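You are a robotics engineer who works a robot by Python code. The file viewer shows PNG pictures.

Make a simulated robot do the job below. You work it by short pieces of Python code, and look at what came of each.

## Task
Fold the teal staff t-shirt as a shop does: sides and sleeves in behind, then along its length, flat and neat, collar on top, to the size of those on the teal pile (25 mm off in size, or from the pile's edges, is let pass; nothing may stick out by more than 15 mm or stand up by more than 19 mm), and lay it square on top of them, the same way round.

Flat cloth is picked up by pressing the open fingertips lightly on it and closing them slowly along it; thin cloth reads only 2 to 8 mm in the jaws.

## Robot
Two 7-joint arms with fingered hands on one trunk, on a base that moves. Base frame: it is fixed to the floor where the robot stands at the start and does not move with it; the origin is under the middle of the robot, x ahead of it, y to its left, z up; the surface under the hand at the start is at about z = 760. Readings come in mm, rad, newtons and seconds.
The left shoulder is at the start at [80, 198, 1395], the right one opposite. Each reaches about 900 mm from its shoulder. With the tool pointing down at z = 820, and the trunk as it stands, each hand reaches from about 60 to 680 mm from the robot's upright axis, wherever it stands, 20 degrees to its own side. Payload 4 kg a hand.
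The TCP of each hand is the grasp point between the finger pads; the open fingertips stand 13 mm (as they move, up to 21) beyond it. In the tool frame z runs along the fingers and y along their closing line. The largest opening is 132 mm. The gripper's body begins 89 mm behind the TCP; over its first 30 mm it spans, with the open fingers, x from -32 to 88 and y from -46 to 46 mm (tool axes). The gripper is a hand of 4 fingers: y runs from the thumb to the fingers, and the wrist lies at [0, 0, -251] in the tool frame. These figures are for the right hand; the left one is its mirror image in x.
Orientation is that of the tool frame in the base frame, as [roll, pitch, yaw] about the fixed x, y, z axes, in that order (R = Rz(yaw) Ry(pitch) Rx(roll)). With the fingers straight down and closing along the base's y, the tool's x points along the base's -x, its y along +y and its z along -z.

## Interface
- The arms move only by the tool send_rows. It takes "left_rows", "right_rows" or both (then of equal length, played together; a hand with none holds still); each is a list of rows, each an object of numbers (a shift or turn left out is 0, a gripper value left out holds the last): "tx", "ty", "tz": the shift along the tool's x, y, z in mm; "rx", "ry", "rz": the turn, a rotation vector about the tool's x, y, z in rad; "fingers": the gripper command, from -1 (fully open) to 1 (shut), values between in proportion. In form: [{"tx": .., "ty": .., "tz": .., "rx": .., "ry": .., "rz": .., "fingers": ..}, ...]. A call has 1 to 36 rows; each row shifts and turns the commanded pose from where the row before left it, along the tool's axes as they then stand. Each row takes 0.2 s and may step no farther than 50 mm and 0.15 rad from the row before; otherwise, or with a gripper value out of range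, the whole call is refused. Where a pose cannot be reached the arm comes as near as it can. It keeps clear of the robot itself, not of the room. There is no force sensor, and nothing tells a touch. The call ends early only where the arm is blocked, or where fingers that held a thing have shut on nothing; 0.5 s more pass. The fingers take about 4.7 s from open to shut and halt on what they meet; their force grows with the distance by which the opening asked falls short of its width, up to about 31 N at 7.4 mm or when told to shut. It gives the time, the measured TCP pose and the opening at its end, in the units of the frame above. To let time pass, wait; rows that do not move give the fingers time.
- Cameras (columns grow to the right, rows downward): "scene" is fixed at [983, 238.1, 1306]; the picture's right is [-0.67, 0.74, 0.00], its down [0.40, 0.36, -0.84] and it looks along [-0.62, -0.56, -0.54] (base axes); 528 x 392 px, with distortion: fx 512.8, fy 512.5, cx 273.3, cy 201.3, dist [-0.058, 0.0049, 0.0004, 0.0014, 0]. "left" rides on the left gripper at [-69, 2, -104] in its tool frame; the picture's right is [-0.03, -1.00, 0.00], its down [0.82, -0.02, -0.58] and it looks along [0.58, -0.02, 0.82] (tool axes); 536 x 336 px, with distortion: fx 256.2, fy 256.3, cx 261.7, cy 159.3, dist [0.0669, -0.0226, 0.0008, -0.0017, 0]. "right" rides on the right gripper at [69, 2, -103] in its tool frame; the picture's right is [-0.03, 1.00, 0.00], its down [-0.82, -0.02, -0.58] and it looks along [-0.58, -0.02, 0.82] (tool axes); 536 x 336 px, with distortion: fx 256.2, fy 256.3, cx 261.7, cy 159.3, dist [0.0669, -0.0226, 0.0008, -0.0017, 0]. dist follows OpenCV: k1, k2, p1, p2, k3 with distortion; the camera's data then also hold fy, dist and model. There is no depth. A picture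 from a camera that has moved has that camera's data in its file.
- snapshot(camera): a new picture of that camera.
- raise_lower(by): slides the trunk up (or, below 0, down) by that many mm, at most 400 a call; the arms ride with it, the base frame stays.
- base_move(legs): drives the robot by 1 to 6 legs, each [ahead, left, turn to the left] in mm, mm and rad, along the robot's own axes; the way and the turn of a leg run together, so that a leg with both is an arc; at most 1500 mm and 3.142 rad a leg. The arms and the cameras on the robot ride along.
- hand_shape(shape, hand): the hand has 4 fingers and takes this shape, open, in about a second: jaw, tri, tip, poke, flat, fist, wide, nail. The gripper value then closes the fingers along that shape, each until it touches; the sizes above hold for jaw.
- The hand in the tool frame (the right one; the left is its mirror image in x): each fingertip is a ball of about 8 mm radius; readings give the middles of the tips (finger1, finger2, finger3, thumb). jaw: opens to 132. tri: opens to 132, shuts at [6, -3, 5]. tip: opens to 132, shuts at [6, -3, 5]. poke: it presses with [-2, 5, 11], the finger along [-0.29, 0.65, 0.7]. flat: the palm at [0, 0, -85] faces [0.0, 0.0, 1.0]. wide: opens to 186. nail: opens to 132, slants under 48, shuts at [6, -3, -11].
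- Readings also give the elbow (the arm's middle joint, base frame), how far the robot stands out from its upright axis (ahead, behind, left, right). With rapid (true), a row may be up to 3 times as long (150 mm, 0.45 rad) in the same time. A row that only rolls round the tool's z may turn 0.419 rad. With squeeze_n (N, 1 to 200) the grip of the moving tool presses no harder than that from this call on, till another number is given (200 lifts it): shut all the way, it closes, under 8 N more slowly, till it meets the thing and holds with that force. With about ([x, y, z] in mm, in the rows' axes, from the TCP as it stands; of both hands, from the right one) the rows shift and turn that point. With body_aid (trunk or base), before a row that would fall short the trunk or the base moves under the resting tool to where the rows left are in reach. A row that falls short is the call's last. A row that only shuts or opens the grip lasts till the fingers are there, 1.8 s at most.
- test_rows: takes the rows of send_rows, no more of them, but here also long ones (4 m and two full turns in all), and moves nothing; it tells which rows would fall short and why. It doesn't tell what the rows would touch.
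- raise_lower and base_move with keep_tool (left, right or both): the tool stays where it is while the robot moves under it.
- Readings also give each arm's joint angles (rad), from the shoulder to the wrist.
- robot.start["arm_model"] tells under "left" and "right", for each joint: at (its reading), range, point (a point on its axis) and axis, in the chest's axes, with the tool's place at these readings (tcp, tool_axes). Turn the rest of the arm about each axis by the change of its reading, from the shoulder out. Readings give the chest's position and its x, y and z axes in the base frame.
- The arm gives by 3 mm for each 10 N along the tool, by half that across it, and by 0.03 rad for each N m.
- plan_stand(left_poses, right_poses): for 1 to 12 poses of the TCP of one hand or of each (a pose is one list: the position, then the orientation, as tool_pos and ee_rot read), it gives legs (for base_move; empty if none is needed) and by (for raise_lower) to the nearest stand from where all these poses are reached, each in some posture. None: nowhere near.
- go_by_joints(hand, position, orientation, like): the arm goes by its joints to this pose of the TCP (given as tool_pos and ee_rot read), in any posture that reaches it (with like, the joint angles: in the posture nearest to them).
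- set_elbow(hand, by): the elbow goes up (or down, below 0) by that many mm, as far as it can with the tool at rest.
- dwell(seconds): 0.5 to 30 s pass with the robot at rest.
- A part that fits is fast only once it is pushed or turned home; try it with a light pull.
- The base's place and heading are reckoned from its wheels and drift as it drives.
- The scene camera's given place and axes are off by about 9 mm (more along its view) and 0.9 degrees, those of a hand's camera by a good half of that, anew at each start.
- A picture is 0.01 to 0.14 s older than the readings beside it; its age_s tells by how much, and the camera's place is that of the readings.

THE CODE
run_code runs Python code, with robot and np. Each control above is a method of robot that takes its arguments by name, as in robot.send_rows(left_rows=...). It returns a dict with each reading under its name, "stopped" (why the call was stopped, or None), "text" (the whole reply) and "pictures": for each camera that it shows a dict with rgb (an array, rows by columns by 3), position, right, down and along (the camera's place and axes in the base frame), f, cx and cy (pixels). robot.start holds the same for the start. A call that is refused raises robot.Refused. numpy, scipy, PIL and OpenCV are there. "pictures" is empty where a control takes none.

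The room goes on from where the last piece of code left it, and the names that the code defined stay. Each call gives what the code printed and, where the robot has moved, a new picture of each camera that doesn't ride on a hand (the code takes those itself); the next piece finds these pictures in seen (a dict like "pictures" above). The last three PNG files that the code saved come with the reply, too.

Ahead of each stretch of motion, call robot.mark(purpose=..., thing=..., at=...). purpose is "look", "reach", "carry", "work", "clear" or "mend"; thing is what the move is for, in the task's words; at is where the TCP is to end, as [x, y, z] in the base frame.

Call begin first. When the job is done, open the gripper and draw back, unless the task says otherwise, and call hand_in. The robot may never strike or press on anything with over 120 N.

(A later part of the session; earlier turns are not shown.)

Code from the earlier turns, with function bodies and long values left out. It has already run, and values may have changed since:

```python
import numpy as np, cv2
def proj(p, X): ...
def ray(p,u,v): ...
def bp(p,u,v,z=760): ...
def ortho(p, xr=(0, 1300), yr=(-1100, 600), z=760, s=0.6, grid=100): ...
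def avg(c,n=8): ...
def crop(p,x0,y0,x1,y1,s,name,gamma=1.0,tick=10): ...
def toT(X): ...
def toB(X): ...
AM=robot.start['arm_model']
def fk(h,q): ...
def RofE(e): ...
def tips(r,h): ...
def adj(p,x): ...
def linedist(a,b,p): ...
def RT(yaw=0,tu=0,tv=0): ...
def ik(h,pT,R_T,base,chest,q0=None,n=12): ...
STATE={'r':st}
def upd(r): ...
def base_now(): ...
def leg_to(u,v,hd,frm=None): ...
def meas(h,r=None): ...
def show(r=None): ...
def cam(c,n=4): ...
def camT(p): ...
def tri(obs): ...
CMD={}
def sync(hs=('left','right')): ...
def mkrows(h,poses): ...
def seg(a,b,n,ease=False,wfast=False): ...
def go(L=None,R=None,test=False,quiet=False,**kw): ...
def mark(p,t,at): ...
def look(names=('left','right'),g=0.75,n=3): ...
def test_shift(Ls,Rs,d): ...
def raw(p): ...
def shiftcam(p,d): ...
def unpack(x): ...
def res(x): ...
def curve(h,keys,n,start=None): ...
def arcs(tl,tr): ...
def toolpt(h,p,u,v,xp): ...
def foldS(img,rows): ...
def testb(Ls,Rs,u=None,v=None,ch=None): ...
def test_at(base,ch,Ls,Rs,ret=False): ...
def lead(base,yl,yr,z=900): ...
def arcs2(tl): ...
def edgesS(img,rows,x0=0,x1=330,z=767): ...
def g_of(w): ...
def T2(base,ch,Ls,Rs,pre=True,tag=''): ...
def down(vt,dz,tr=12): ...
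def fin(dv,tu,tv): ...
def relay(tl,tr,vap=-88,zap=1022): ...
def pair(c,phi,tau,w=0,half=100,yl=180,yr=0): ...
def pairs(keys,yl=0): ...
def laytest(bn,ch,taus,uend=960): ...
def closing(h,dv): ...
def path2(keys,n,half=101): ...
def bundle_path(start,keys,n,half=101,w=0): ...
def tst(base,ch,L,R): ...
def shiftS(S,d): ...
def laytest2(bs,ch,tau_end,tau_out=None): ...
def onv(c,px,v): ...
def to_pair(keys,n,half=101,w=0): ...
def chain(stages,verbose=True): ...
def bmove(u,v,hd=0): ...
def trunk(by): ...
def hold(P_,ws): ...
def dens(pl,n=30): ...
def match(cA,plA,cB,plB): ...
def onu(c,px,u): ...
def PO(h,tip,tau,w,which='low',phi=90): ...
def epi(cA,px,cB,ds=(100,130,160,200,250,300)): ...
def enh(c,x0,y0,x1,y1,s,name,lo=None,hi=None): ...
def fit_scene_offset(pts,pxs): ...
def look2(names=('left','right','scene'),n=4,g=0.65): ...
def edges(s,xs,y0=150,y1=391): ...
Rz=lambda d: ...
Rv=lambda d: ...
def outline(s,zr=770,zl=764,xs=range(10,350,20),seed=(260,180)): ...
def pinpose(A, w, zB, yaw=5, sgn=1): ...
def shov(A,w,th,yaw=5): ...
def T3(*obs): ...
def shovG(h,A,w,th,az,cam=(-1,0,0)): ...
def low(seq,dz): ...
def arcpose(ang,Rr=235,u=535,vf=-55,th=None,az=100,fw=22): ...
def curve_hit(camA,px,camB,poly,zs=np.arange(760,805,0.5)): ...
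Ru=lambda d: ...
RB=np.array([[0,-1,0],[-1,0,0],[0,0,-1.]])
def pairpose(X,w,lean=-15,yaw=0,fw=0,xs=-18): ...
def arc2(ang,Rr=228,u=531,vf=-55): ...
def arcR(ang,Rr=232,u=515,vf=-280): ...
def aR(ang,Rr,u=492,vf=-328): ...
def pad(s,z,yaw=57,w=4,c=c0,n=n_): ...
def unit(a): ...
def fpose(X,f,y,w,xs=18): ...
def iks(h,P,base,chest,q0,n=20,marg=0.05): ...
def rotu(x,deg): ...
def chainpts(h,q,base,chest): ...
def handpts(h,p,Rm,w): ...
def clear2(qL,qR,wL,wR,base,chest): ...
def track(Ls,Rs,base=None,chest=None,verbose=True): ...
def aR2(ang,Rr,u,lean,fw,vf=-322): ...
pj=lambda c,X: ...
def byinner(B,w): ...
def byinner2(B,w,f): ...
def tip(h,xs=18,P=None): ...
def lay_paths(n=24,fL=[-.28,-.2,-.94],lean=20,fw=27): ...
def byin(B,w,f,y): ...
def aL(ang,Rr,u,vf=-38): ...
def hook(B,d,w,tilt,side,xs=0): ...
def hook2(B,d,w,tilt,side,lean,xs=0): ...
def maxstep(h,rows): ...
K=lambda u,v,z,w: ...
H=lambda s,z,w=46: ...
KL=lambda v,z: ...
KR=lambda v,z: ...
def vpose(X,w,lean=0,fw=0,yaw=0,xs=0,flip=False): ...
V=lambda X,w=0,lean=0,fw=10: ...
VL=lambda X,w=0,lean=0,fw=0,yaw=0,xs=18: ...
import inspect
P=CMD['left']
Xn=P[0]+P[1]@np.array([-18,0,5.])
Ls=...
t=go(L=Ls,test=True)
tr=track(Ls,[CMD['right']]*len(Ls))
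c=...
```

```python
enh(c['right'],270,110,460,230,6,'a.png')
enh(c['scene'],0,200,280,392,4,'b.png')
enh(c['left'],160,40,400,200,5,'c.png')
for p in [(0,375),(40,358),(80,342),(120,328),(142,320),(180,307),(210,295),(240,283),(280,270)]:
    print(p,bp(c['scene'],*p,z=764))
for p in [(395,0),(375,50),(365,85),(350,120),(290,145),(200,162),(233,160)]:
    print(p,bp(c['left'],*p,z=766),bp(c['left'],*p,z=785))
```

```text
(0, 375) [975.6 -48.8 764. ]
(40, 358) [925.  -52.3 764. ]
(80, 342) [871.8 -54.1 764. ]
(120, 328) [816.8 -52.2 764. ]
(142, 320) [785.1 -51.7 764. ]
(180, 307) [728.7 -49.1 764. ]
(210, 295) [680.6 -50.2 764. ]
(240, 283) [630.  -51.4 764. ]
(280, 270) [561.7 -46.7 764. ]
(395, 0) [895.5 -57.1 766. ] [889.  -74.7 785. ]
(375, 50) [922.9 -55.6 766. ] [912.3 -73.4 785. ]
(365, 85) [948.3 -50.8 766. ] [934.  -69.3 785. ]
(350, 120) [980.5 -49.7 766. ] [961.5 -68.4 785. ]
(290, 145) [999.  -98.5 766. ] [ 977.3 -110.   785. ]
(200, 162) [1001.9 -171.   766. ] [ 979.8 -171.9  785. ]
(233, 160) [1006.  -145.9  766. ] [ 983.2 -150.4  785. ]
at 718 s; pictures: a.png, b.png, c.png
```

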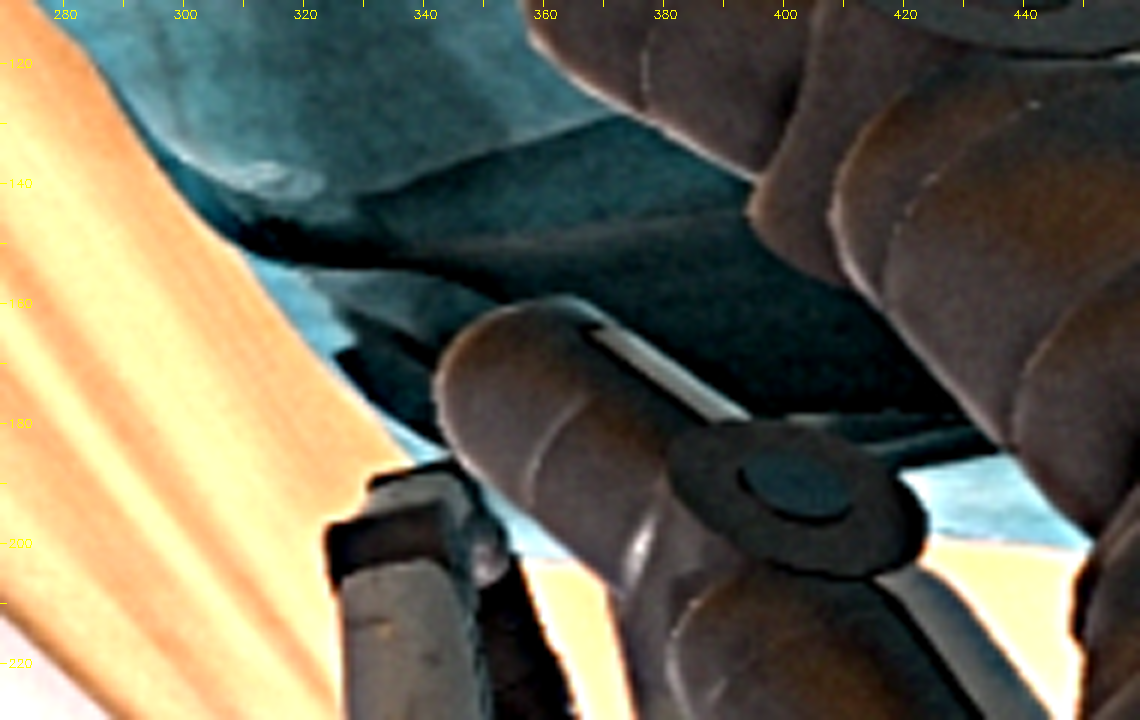

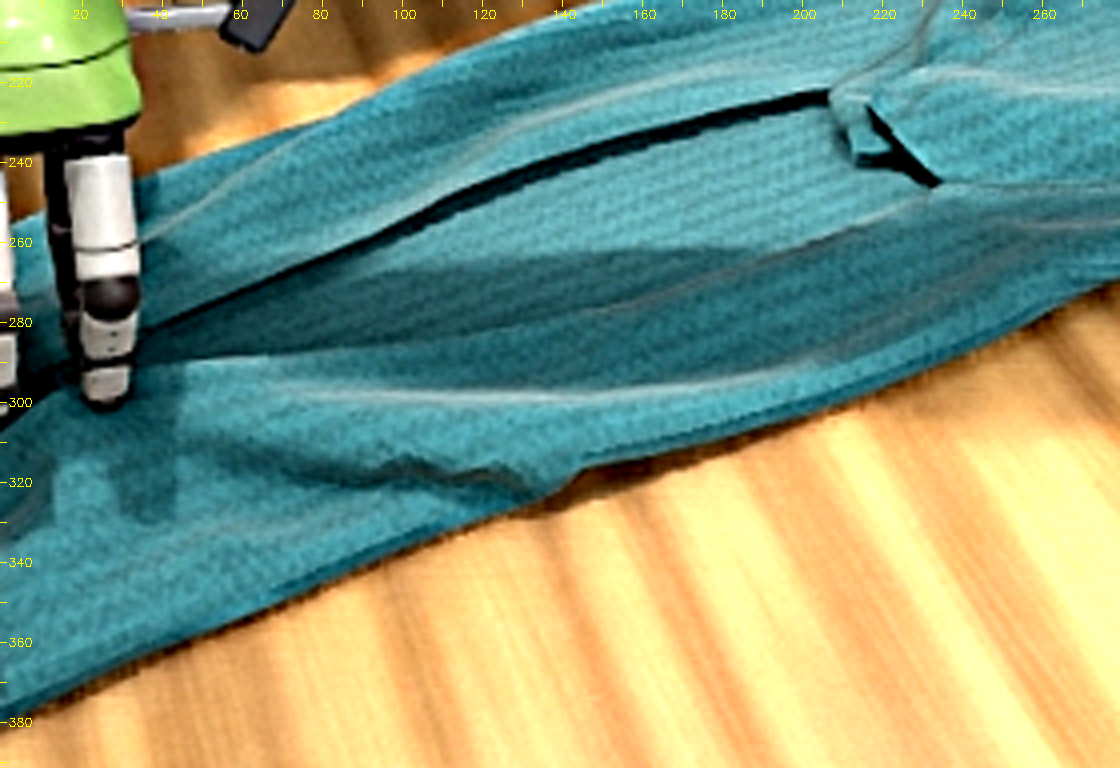

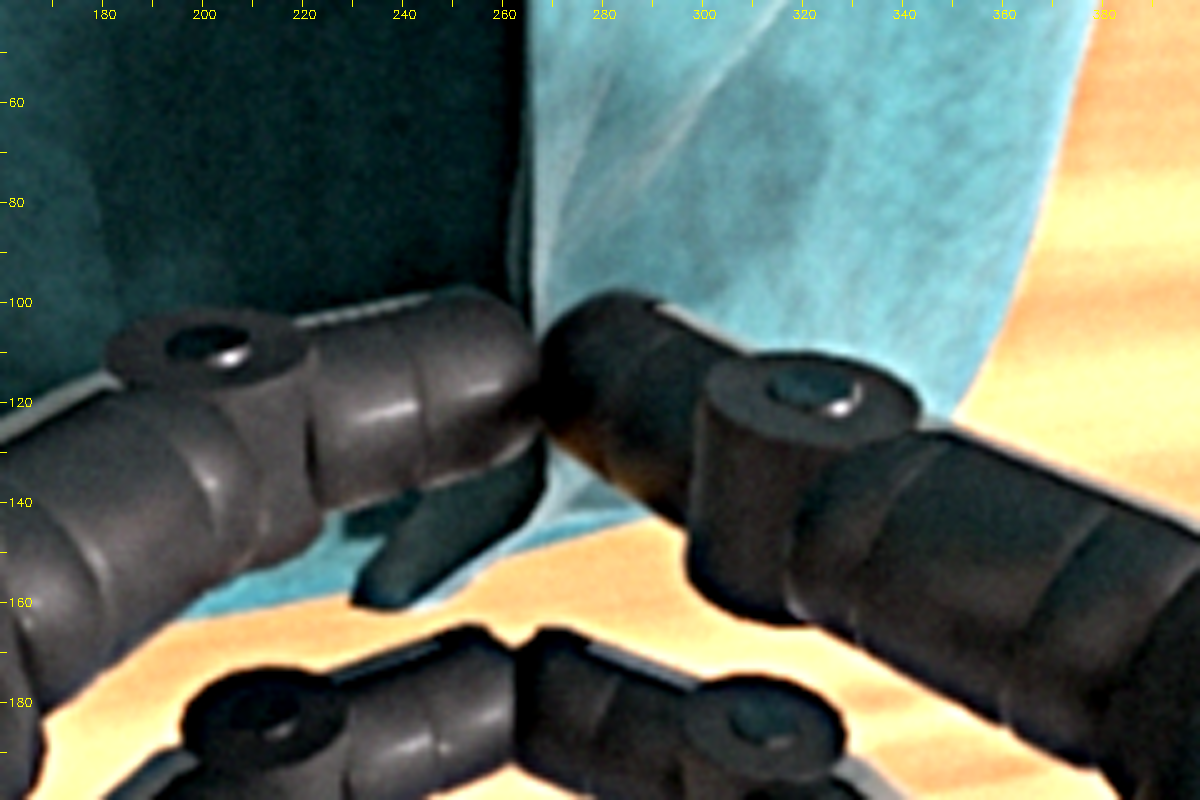

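```python
A=VL([929,-146,781],0,lean=18,fw=14,yaw=0,xs=-18)
Ls=seg(CMD['left'],A,5)
t=go(L=Ls,test=True)
if 'every row' in t['text']:
    go(L=Ls,quiet=True)
    mark('clear','teal staff t-shirt: left side flap',[935,-120,880])
    B=VL([929,-150,786],34,lean=18,fw=14,yaw=0,xs=-18)
    C=VL([927,-152,812],40,lean=14,fw=14,yaw=0,xs=-18)
    D=VL([915,-110,880],60,lean=4,fw=14,yaw=-10,xs=-18)
    Ls=seg(CMD['left'],B,5)+seg(B,C,3)+seg(C,D,4)
    t=go(L=Ls,test=True); tr=track(Ls,[CMD['right']]*len(Ls),verbose=False); print(min(x[4][0] for x in tr))
    if 'every row' in t['text'] and min(x[4][0] for x in tr)>10:
        go(L=Ls); c=look2(n=6)
```

```text
every row is in reach
left fingertips at the last pose, as now bent (base frame): [[839.0, -421.0, 784.0], [873.0, -431.0, 794.0], [875.0, -422.0, 796.0], [843.0, -408.0, 788.0]]
every row is in reach
left fingertips at the last pose, as now bent (base frame): [[835.0, -382.0, 885.0], [866.0, -397.0, 893.0], [870.0, -389.0, 894.0], [841.0, -369.0, 885.0]]
17
t 722.4 stopped None base [ 338.7 -186.2   -0.3] chest 1305.0
  left [ 928.4 -112.8  891. ] z [ 26.   7. -96.] y [-15. -98. -11.] w 59.5 tips [[-17.8, 38.7, 5.7], [17.5, 38.7, 5.0], [18.5, -37.1, 4.8], [-18.4, -37.4, 5.0]] q [-0.3, 0.201, 0.511, 1.3, 2.203, 2.225, 0.871]
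  right [ 932.7 -326.3  893.4] z [ 41.  18. -90.] y [-82.  50. -27.] w 80.2 tips [[18.6, 47.4, 6.6], [-18.1, 48.2, 6.5], [-18.0, -48.8, 6.0], [18.2, -48.0, 6.3]] q [-0.04, 0.058, 0.454, 1.548, 2.651, 1.99, -0.082]
   err left [-2.6  0.6  1.9] [-0.1 -0.2 -0.2]
   err right [-2.5 -0.6  2.6] [-0.  -0.3  0. ]
at 722 s; pictures: scene, left.png, right.png, scene.png
```

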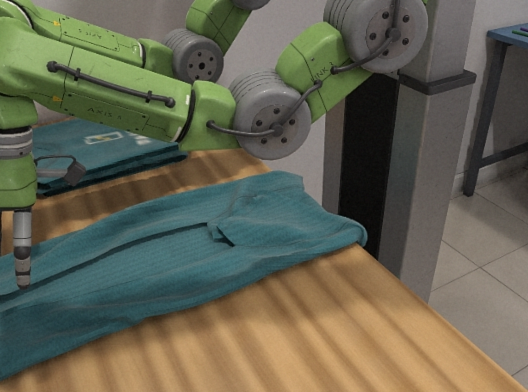

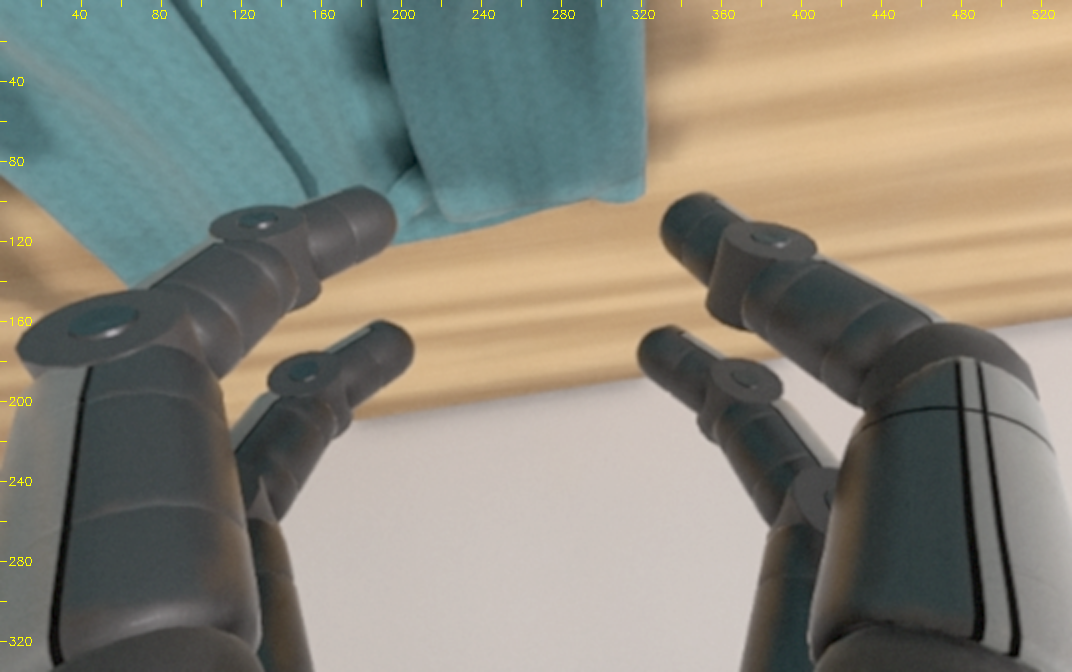

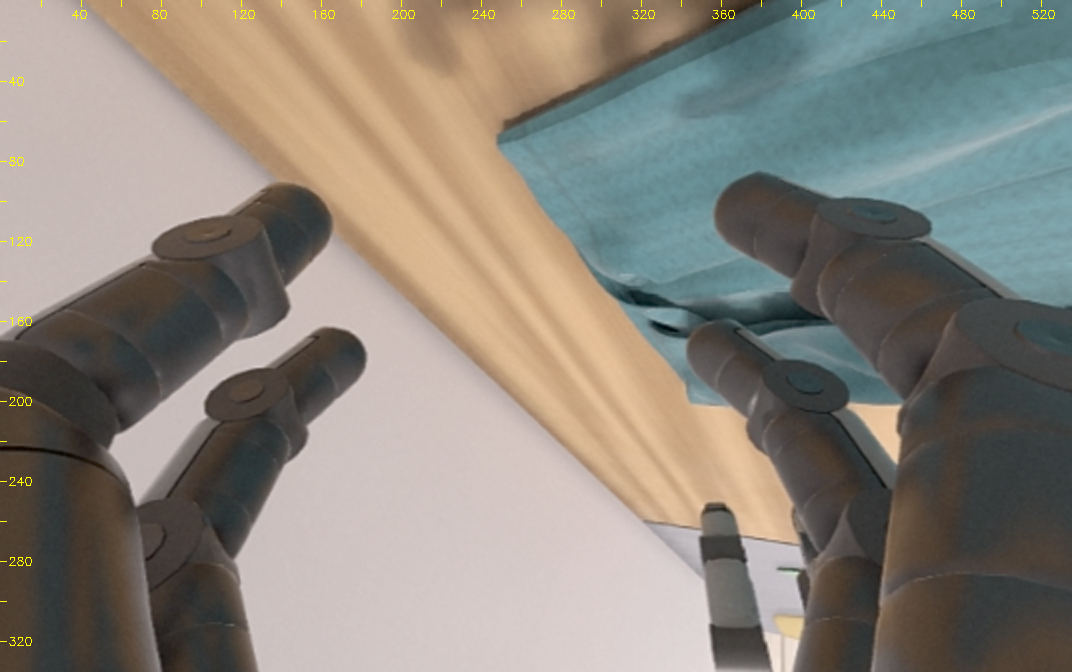

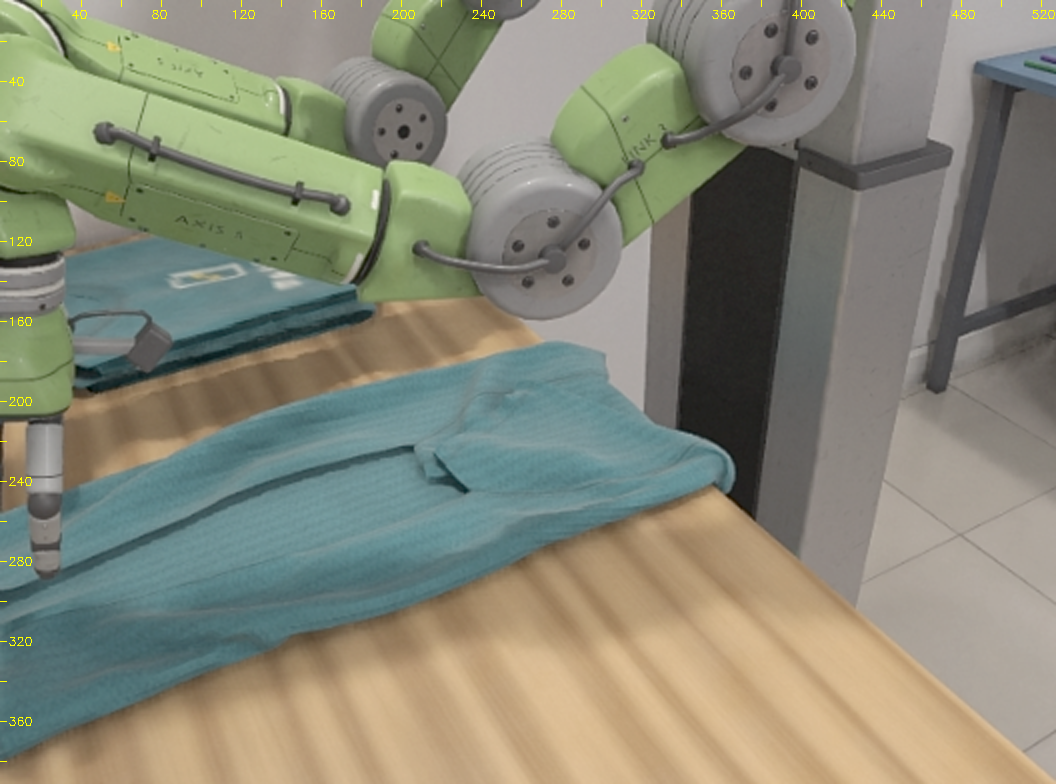

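```python
c=look2(n=8)
enh(c['left'],0,0,340,160,3,'a.png')
enh(c['scene'],0,160,380,392,3,'b.png')
enh(c['right'],230,0,536,220,4,'c.png')
for p in [(322,0),(322,50),(322,98),(295,99),(250,111),(200,121),(222,110),(205,75),(192,20),(160,97),(120,42),(85,0),(0,86),(65,142)]:
    print(p,bp(c['left'],*p,z=765),bp(c['left'],*p,z=772))
for p in [(250,68),(380,0),(295,135),(345,200),(340,188)]:
    print(p,bp(c['right'],*p,z=763))
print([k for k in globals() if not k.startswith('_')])
```

```text
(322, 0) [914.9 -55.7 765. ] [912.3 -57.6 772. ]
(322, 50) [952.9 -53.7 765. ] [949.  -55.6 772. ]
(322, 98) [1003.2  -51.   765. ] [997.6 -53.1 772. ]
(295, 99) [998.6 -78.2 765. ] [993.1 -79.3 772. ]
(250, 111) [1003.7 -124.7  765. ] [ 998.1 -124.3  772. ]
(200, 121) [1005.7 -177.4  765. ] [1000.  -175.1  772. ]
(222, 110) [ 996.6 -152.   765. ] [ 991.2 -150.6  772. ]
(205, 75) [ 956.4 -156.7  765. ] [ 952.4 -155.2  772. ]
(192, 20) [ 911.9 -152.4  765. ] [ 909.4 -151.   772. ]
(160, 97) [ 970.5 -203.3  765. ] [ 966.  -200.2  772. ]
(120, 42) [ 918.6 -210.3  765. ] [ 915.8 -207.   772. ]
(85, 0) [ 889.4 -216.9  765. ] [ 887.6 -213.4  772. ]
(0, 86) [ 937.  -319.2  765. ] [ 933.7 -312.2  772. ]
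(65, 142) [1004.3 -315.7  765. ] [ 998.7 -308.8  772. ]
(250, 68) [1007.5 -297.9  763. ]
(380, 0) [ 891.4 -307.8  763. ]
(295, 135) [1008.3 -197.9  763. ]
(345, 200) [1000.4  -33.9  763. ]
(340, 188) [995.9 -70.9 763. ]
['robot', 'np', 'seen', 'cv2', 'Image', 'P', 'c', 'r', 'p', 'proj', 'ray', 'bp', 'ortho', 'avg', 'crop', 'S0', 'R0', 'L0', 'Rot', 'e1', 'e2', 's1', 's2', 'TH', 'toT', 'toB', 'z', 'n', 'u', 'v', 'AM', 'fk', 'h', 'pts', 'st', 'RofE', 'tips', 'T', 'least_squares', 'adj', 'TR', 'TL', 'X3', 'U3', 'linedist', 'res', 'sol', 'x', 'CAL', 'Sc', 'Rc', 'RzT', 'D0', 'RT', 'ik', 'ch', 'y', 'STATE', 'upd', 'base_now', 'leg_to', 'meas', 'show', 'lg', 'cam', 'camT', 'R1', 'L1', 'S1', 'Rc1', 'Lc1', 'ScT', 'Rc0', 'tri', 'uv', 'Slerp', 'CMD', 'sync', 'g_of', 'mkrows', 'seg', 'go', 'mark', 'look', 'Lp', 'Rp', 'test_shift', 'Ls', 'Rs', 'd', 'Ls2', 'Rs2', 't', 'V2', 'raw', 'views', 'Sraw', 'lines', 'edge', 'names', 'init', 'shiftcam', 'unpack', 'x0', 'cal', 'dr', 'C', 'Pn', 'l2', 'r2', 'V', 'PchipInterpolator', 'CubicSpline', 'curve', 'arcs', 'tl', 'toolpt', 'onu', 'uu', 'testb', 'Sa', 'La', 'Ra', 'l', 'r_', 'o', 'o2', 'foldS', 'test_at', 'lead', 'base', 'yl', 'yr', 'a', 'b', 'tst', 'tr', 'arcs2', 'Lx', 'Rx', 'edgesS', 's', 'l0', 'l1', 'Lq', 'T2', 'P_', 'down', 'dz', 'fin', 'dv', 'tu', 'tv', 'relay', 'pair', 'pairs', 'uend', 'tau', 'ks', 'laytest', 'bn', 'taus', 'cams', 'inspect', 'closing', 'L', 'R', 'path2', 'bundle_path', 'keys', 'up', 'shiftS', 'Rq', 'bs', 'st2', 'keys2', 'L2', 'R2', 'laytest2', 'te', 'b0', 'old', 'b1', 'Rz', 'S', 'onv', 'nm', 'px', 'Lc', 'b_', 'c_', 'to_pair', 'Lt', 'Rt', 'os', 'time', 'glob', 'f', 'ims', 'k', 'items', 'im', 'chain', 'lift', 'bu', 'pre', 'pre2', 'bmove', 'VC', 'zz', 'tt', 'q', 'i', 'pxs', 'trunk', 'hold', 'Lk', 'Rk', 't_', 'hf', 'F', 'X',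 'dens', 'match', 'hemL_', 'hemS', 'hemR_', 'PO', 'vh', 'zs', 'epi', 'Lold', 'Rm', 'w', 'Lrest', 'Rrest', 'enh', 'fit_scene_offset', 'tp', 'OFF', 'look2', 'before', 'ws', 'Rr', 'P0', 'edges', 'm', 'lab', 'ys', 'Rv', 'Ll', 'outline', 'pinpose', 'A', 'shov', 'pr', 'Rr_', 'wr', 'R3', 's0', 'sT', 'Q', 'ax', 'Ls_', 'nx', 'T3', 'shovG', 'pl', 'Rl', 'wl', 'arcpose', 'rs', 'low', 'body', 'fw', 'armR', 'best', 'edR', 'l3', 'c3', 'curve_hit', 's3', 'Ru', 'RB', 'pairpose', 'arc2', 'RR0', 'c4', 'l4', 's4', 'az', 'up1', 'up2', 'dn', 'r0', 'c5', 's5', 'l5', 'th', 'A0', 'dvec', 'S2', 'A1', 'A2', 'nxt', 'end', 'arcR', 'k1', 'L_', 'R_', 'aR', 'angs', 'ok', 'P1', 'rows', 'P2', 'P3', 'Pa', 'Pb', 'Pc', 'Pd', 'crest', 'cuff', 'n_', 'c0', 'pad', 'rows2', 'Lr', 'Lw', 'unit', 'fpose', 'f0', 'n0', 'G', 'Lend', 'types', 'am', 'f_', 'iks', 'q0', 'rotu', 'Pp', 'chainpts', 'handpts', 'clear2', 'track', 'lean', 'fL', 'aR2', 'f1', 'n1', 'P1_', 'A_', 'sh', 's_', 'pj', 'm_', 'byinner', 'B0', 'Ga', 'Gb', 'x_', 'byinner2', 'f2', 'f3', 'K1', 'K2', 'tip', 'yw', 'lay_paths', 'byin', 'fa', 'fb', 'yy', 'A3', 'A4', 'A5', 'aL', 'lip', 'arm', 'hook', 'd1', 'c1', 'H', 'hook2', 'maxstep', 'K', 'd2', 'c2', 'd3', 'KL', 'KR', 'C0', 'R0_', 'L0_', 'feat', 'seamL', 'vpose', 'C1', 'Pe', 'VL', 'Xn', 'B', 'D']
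at 722 s; pictures: a.png, b.png, c.png
```

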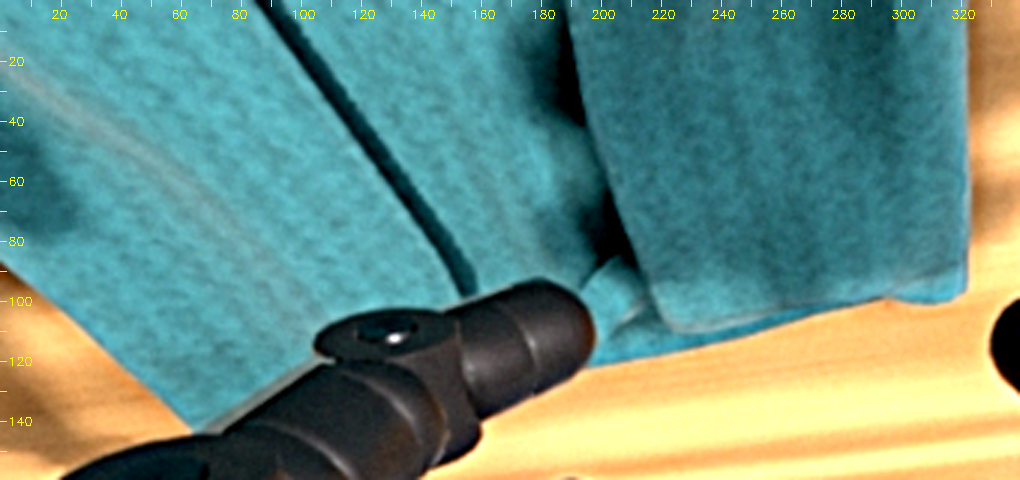

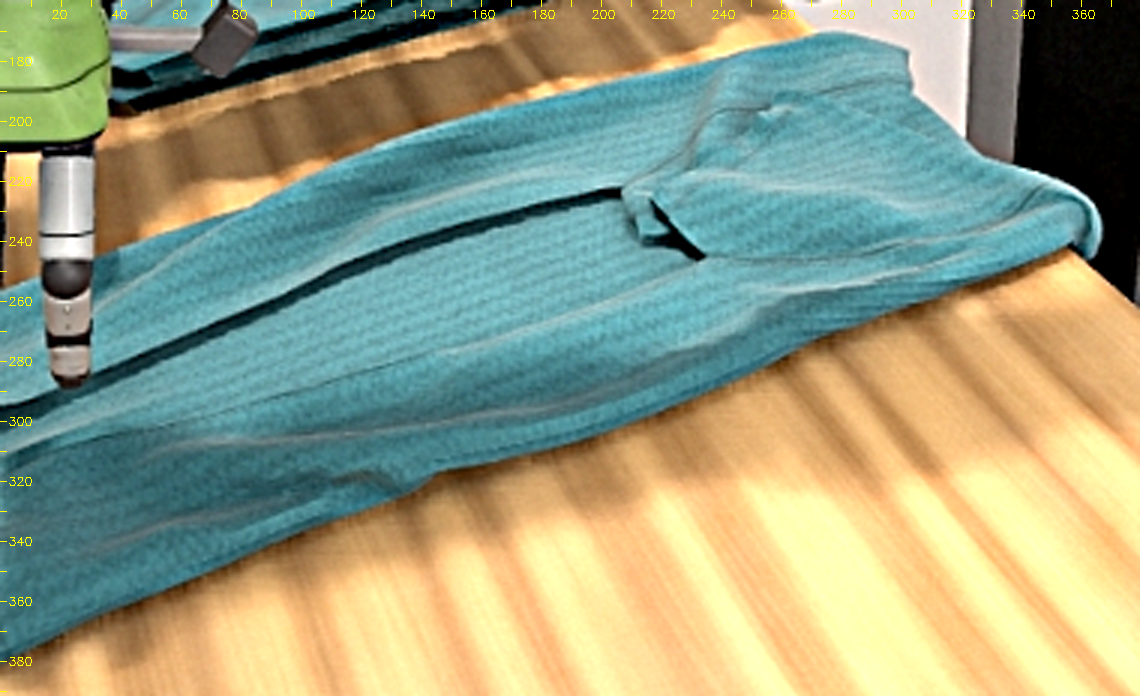

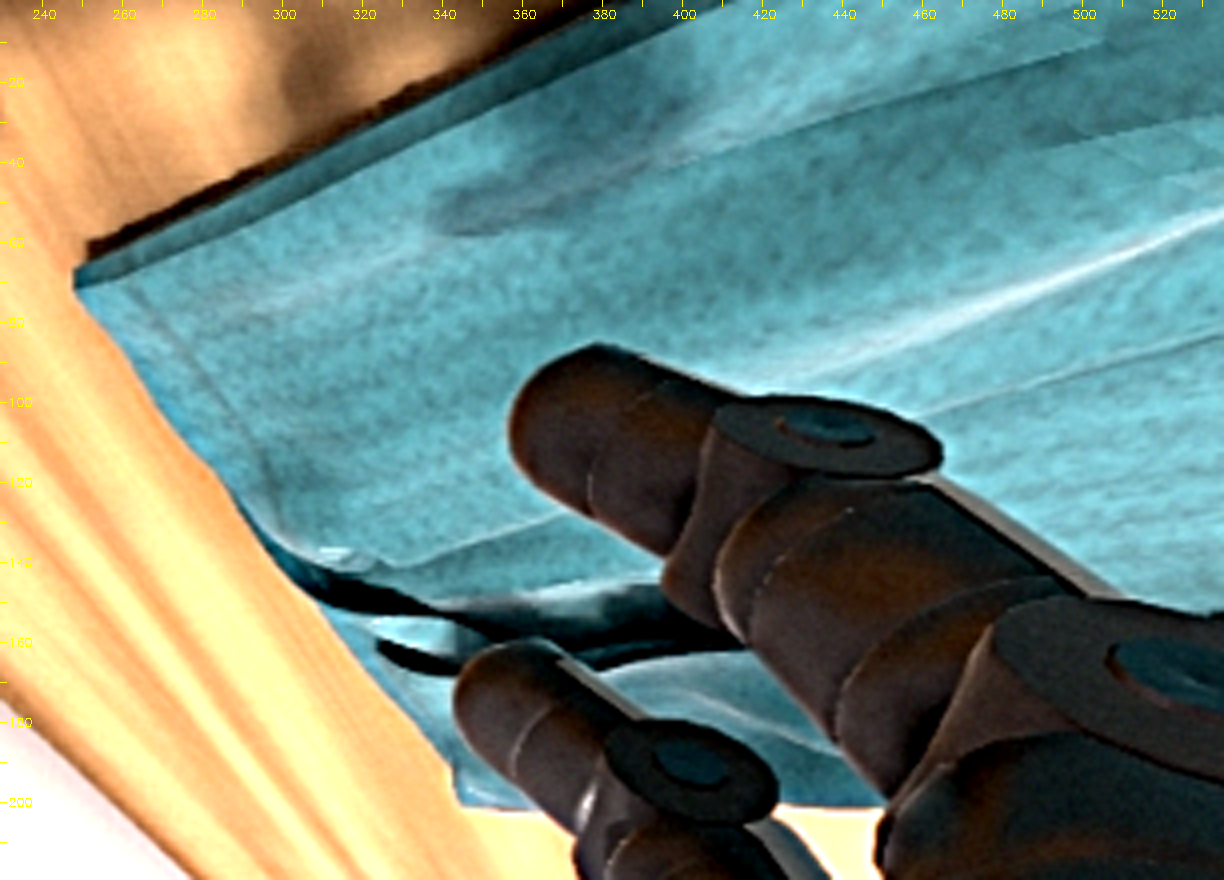

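```python
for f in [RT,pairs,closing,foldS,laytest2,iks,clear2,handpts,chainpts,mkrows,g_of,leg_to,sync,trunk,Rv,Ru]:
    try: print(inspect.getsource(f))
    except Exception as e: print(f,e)
print(RB); print(Rz)
print(pair([900,-180,800],90,0,40,100,0,0))
```

```text
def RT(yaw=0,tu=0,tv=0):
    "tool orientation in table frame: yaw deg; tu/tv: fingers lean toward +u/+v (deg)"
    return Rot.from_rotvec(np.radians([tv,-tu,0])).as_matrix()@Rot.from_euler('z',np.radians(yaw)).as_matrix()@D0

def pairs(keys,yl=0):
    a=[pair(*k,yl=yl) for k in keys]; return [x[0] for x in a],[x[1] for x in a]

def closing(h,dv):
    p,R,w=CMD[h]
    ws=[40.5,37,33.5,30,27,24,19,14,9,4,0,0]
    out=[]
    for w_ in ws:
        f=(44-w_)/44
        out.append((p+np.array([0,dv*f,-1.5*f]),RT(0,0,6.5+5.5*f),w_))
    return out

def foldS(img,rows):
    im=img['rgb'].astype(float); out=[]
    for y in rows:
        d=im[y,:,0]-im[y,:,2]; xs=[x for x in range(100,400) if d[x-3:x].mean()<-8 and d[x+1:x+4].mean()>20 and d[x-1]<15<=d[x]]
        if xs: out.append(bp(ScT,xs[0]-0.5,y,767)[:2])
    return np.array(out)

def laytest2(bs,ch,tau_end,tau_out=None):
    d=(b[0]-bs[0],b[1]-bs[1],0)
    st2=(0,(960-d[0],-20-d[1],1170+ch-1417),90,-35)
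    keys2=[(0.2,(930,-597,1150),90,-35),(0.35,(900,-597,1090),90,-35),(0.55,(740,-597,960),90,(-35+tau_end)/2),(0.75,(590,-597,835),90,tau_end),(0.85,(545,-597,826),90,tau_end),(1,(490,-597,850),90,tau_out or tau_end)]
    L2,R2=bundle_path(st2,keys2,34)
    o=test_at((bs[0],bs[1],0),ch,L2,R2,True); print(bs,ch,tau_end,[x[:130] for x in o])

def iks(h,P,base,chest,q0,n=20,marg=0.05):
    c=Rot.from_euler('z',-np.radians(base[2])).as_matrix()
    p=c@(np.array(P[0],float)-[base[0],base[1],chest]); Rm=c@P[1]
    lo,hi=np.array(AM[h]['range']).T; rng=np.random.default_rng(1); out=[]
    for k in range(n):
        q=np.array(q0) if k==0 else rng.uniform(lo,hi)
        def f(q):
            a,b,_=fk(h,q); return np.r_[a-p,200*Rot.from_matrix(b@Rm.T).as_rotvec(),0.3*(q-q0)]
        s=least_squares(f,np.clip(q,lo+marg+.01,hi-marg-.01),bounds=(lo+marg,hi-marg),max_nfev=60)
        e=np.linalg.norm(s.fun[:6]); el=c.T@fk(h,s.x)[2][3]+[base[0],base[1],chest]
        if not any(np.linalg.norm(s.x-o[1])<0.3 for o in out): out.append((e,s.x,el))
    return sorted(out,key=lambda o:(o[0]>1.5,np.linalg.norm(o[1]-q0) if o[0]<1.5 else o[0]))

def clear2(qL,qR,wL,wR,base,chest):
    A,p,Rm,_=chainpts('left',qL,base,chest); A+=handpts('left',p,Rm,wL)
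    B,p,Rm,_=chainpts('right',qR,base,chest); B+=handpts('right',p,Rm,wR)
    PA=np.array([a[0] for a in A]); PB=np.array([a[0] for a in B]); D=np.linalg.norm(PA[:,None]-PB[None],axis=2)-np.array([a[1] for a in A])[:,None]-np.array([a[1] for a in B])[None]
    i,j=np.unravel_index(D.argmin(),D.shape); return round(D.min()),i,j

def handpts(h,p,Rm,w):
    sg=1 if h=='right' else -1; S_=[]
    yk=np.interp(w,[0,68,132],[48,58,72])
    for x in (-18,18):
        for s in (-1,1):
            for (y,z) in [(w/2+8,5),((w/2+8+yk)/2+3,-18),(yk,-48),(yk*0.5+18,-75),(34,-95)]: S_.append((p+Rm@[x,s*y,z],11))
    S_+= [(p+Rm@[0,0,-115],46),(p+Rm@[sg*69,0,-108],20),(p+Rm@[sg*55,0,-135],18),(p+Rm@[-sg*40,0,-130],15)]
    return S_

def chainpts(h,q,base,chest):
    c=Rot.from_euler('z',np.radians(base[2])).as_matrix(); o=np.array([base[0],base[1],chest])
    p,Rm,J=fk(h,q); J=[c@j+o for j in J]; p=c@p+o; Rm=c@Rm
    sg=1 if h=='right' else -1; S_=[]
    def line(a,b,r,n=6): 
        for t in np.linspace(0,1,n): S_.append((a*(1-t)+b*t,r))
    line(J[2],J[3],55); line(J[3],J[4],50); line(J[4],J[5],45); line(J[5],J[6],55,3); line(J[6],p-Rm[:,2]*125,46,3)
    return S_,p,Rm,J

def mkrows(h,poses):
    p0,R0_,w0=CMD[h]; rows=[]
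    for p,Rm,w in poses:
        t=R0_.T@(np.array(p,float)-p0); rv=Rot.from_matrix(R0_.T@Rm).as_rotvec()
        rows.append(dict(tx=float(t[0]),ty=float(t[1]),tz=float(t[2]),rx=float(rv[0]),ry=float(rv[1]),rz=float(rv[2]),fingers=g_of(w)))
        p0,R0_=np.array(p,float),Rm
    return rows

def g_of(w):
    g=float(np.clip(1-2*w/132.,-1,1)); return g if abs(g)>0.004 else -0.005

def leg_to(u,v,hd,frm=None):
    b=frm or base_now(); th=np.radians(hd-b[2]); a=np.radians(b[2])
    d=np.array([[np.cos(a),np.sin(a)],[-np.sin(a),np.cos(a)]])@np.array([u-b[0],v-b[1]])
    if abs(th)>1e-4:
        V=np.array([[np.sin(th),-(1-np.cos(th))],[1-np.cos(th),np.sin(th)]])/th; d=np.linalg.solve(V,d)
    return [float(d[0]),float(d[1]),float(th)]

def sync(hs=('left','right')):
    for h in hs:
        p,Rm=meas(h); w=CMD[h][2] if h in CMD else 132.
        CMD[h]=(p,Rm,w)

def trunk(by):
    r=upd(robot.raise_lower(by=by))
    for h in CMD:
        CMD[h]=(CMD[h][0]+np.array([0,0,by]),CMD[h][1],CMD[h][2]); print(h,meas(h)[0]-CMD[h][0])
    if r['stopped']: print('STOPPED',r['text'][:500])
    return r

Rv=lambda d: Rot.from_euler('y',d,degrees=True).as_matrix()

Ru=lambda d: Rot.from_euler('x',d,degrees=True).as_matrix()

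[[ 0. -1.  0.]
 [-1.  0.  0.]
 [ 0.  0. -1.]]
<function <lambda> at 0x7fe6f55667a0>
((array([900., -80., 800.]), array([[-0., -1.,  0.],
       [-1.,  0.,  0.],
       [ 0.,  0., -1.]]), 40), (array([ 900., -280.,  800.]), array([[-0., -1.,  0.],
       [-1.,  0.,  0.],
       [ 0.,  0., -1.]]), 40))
at 722 s; pictures: none, as the robot has not moved
```

```python
print(np.array(AM['left']['range']),np.array(AM['right']['range']))
qL=np.array(STATE['r']['left_joint angles']); qR=np.array(STATE['r']['right_joint angles'])
for bu in (338.7,360):
  for ch in (1260,1305,1340,1370):
    for tau in (-8,0,8):
        L,R=pair([985,-179,776],90,tau,40,85,0,0)
        eL,q1,_=iks('left',L,(bu,-186,0),ch,qL,n=1,marg=0.01)[0]; eR,q2,_=iks('right',R,(bu,-186,0),ch,qR,n=1,marg=0.01)[0]
        print(bu,ch,tau,round(eL,1),round(eR,1),np.round(q1,2),clear2(q1,q2,40,40,(bu,-186,0),ch))
```

```text
[[-1.9  1.9]
 [-1.2  2.2]
 [-0.5  1.7]
 [ 0.   2.6]
 [-2.9  2.9]
 [-2.9  2.9]
 [-3.   3. ]] [[-1.9  1.9]
 [-1.2  2.2]
 [-0.5  1.7]
 [ 0.   2.6]
 [-2.9  2.9]
 [-2.9  2.9]
 [-3.   3. ]]
338.7 1260 -8 0.0 0.0 [-0.2  0.6  0.3  0.8  2.5  1.9 -0.4] (60, np.int64(20), np.int64(20))
338.7 1260 0 0.0 0.0 [-0.2  0.8  0.1  0.6  2.5  1.9 -0.4] (60, np.int64(20), np.int64(20))
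338.7 1260 8 5.5 7.0 [-0.2  1.2 -0.2  0.3  2.6  1.7 -0.4] (63, np.int64(47), np.int64(47))
338.7 1305 -8 0.0 0.0 [-0.2  0.6  0.2  0.8  2.6  1.7 -0.3] (60, np.int64(20), np.int64(20))
338.7 1305 0 0.0 0.0 [-0.2  0.9 -0.   0.5  2.6  1.6 -0.3] (60, np.int64(20), np.int64(20))
338.7 1305 8 16.8 18.4 [-0.2  1.1 -0.2  0.3  2.7  1.6 -0.3] (67, np.int64(47), np.int64(47))
338.7 1340 -8 0.0 0.0 [-0.2  0.7  0.1  0.6  2.7  1.5 -0.2] (60, np.int64(20), np.int64(20))
338.7 1340 0 6.7 8.3 [-0.2  1.1 -0.2  0.3  2.8  1.4 -0.2] (63, np.int64(47), np.int64(47))
338.7 1340 8 27.1 28.6 [-0.2  1.1 -0.2  0.3  2.7  1.5 -0.2] (71, np.int64(47), np.int64(47))
338.7 1370 -8 0.0 0.0 [-0.2  0.9 -0.1  0.5  2.8  1.3 -0.1] (60, np.int64(20), np.int64(20))
338.7 1370 0 17.0 18.6 [-0.2  1.  -0.2  0.3  2.8  1.3 -0.2] (67, np.int64(47), np.int64(47))
338.7 1370 8 37.0 38.5 [-0.2  1.  -0.2  0.3  2.8  1.4 -0.2] (74, np.int64(47), np.int64(47))
360 1260 -8 0.0 0.0 [-0.2  0.4  0.4  0.9  2.5  1.9 -0.4] (60, np.int64(20), np.int64(20))
360 1260 0 0.0 0.0 [-0.2  0.6  0.3  0.7  2.5  2.  -0.5] (60, np.int64(20), np.int64(20))
360 1260 8 0.0 0.0 [-0.2  0.9  0.1  0.5  2.5  2.  -0.5] (60, np.int64(20), np.int64(20))
360 1305 -8 0.0 0.0 [-0.2  0.5  0.2  0.9  2.6  1.8 -0.3] (60, np.int64(20), np.int64(20))
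360 1305 0 0.0 0.0 [-0.2  0.7  0.1  0.7  2.6  1.8 -0.4] (60, np.int64(20), np.int64(20))
360 1305 8 4.6 6.1 [-0.2  1.1 -0.2  0.3  2.7  1.6 -0.3] (62, np.int64(47), np.int64(47))
360 1340 -8 0.0 0.0 [-0.2  0.5  0.1  0.8  2.6  1.6 -0.3] (60, np.int64(20), np.int64(20))
360 1340 0 0.0 0.0 [-0.2  0.8 -0.   0.5  2.7  1.6 -0.3] (60, np.int64(20), np.int64(20))
360 1340 8 14.9 16.5 [-0.2  1.1 -0.2  0.3  2.7  1.5 -0.3] (66, np.int64(47), np.int64(47))
360 1370 -8 0.0 0.0 [-0.2  0.6  0.1  0.7  2.7  1.4 -0.2] (60, np.int64(20), np.int64(20))
360 1370 0 4.7 6.3 [-0.2  1.  -0.2  0.3  2.8  1.3 -0.2] (62, np.int64(47), np.int64(47))
360 1370 8 24.8 26.4 [-0.2  1.  -0.2  0.3  2.8  1.4 -0.2] (70, np.int64(47), np.int64(47))
at 722 s; pictures: none, as the robot has not moved
```

```python
def hp(u,z,tau,w,vc=-178,half=80,which='mid'):
    return PO('left',[u,vc+half,z],tau,w,which),PO('right',[u,vc-half,z],tau,w,which)
L,R=hp(985,773,6,42); print(L, L[0]+L[1]@[0,29,5],L[0]+L[1]@[0,-29,5])
for ch in (1240,1255,1270):
    dz=ch-1305
    Ls=curve('left',[(0.75,*hp(975,810,3,42)[0]),(1,*L)],16,start=(CMD['left'][0]+[0,0,dz],)+CMD['left'][1:])
    Rs=curve('right',[(0.75,*hp(975,810,3,42)[1]),(1,*R)],16,start=(CMD['right'][0]+[0,0,dz],)+CMD['right'][1:])
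    test_at(base_now(),ch,Ls,Rs)
    tr=track(Ls,Rs,chest=ch,verbose=False); print([(x[0],x[1],int(x[4][0])) for x in tr])
```

```text
(array([985.5, -98. , 778. ]), array([[-0. , -1. , -0.1],
       [-1. ,  0. ,  0. ],
       [ 0. ,  0.1, -1. ]]), 42) [956.2 -98.  776. ] [1013.8  -98.   770. ]
(np.float64(338.69479669741315), np.float64(-186.20441640868242), np.float64(-0.2898043105162707)) 1240 ['every row is in reach']
[(np.float64(0.0), np.float64(0.0), 94), (np.float64(0.0), np.float64(0.0), 89), (np.float64(0.0), np.float64(0.0), 85), (np.float64(0.0), np.float64(0.0), 83), (np.float64(0.0), np.float64(0.0), 81), (np.float64(0.0), np.float64(0.0), 81), (np.float64(0.0), np.float64(0.0), 81), (np.float64(0.0), np.float64(0.0), 78), (np.float64(0.0), np.float64(0.0), 70), (np.float64(0.0), np.float64(0.0), 62), (np.float64(0.0), np.float64(0.0), 56), (np.float64(0.0), np.float64(0.0), 50), (np.float64(0.0), np.float64(0.0), 50), (np.float64(0.0), np.float64(0.0), 50), (np.float64(0.0), np.float64(0.0), 50), (np.float64(0.0), np.float64(0.0), 50)]
(np.float64(338.69479669741315), np.float64(-186.20441640868242), np.float64(-0.2898043105162707)) 1255 ['every row is in reach']
[(np.float64(0.0), np.float64(0.0), 94), (np.float64(0.0), np.float64(0.0), 89), (np.float64(0.0), np.float64(0.0), 85), (np.float64(0.0), np.float64(0.0), 83), (np.float64(0.0), np.float64(0.0), 81), (np.float64(0.0), np.float64(0.0), 81), (np.float64(0.0), np.float64(0.0), 81), (np.float64(0.0), np.float64(0.0), 78), (np.float64(0.0), np.float64(0.0), 70), (np.float64(0.0), np.float64(0.0), 62), (np.float64(0.0), np.float64(0.0), 56), (np.float64(0.0), np.float64(0.0), 50), (np.float64(0.0), np.float64(0.0), 50), (np.float64(0.0), np.float64(0.0), 50), (np.float64(0.0), np.float64(0.0), 50), (np.float64(0.0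), np.float64(1.8), 50)]
(np.float64(338.69479669741315), np.float64(-186.20441640868242), np.float64(-0.2898043105162707)) 1270 ['every row is in reach']
[(np.float64(0.0), np.float64(0.0), 94), (np.float64(0.0), np.float64(0.0), 89), (np.float64(0.0), np.float64(0.0), 85), (np.float64(0.0), np.float64(0.0), 83), (np.float64(0.0), np.float64(0.0), 81), (np.float64(0.0), np.float64(0.0), 81), (np.float64(0.0), np.float64(0.0), 81), (np.float64(0.0), np.float64(0.0), 78), (np.float64(0.0), np.float64(0.0), 70), (np.float64(0.0), np.float64(0.0), 62), (np.float64(0.0), np.float64(0.0), 56), (np.float64(0.0), np.float64(0.0), 50), (np.float64(0.0), np.float64(0.0), 50), (np.float64(0.0), np.float64(0.0), 50), (np.float64(0.0), np.float64(0.0), 50), (np.float64(2.2), np.float64(5.3), 52)]
at 722 s; pictures: scene
```

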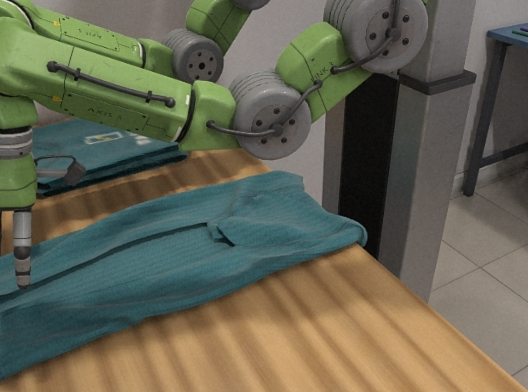

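```python
mark('reach','teal staff t-shirt: hem',[985,-178,778])
trunk(-65)
L,R=hp(980,803,4,42)
Ls=seg(CMD['left'],L,13,ease=True); Rs=seg(CMD['right'],R,13,ease=True)
print(maxstep('left',Ls),maxstep('right',Rs))
t=go(L=Ls,R=Rs,test=True); tr=track(Ls,Rs,verbose=False); print(min(x[4][0] for x in tr))
if 'every row' in t['text'] and min(x[4][0] for x in tr)>10 and maxstep('left',Ls)[1]<=0.15:
    go(L=Ls,R=Rs); c=look2(n=6)
```

```text
left [-2.7  0.1  2.3]
right [-2.4 -0.9  2.8]
(np.float64(5.20843217214249), np.float64(0.13824980511006127)) (np.float64(7.995330541877885), np.float64(0.06809100477085463))
every row is in reach
left fingertips at the last pose, as now bent (base frame): [[873.0, -356.0, 807.0], [863.0, -390.0, 807.0], [935.0, -413.0, 802.0], [946.0, -378.0, 802.0]]
right fingertips at the last pose, as now bent (base frame): [[805.0, -541.0, 807.0], [816.0, -506.0, 807.0], [908.0, -535.0, 801.0], [897.0, -569.0, 801.0]]
50
t 726.8 stopped None base [ 338.7 -186.2   -0.3] chest 1239.5
  left [977.9 -97.7 809.6] z [  -6.    0. -100.] y [-100.    1.    6.] w 40.5 tips [[-18.3, 29.3, 4.7], [18.6, 29.3, 6.5], [18.2, -28.5, 4.6], [-18.3, -29.3, 6.1]] q [-0.18, 0.689, 0.386, 0.616, 2.388, 2.182, -0.583]
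  right [ 978.7 -257.6  810. ] z [  -6.    0. -100.] y [-100.    0.    6.] w 42.2 tips [[18.2, 28.1, 5.3], [-18.1, 28.5, 5.4], [-17.7, -28.1, 4.7], [18.7, -28.8, 4.7]] q [-0.225, 0.778, 0.229, 0.691, 2.386, 2.189, -0.548]
   err left [-2.5  0.3  1.6] [-0.  -0.3 -0.3]
   err right [-1.7  0.4  2. ] [-0.  -0.3 -0. ]
at 727 s; pictures: scene, left.png, right.png, scene.png
```

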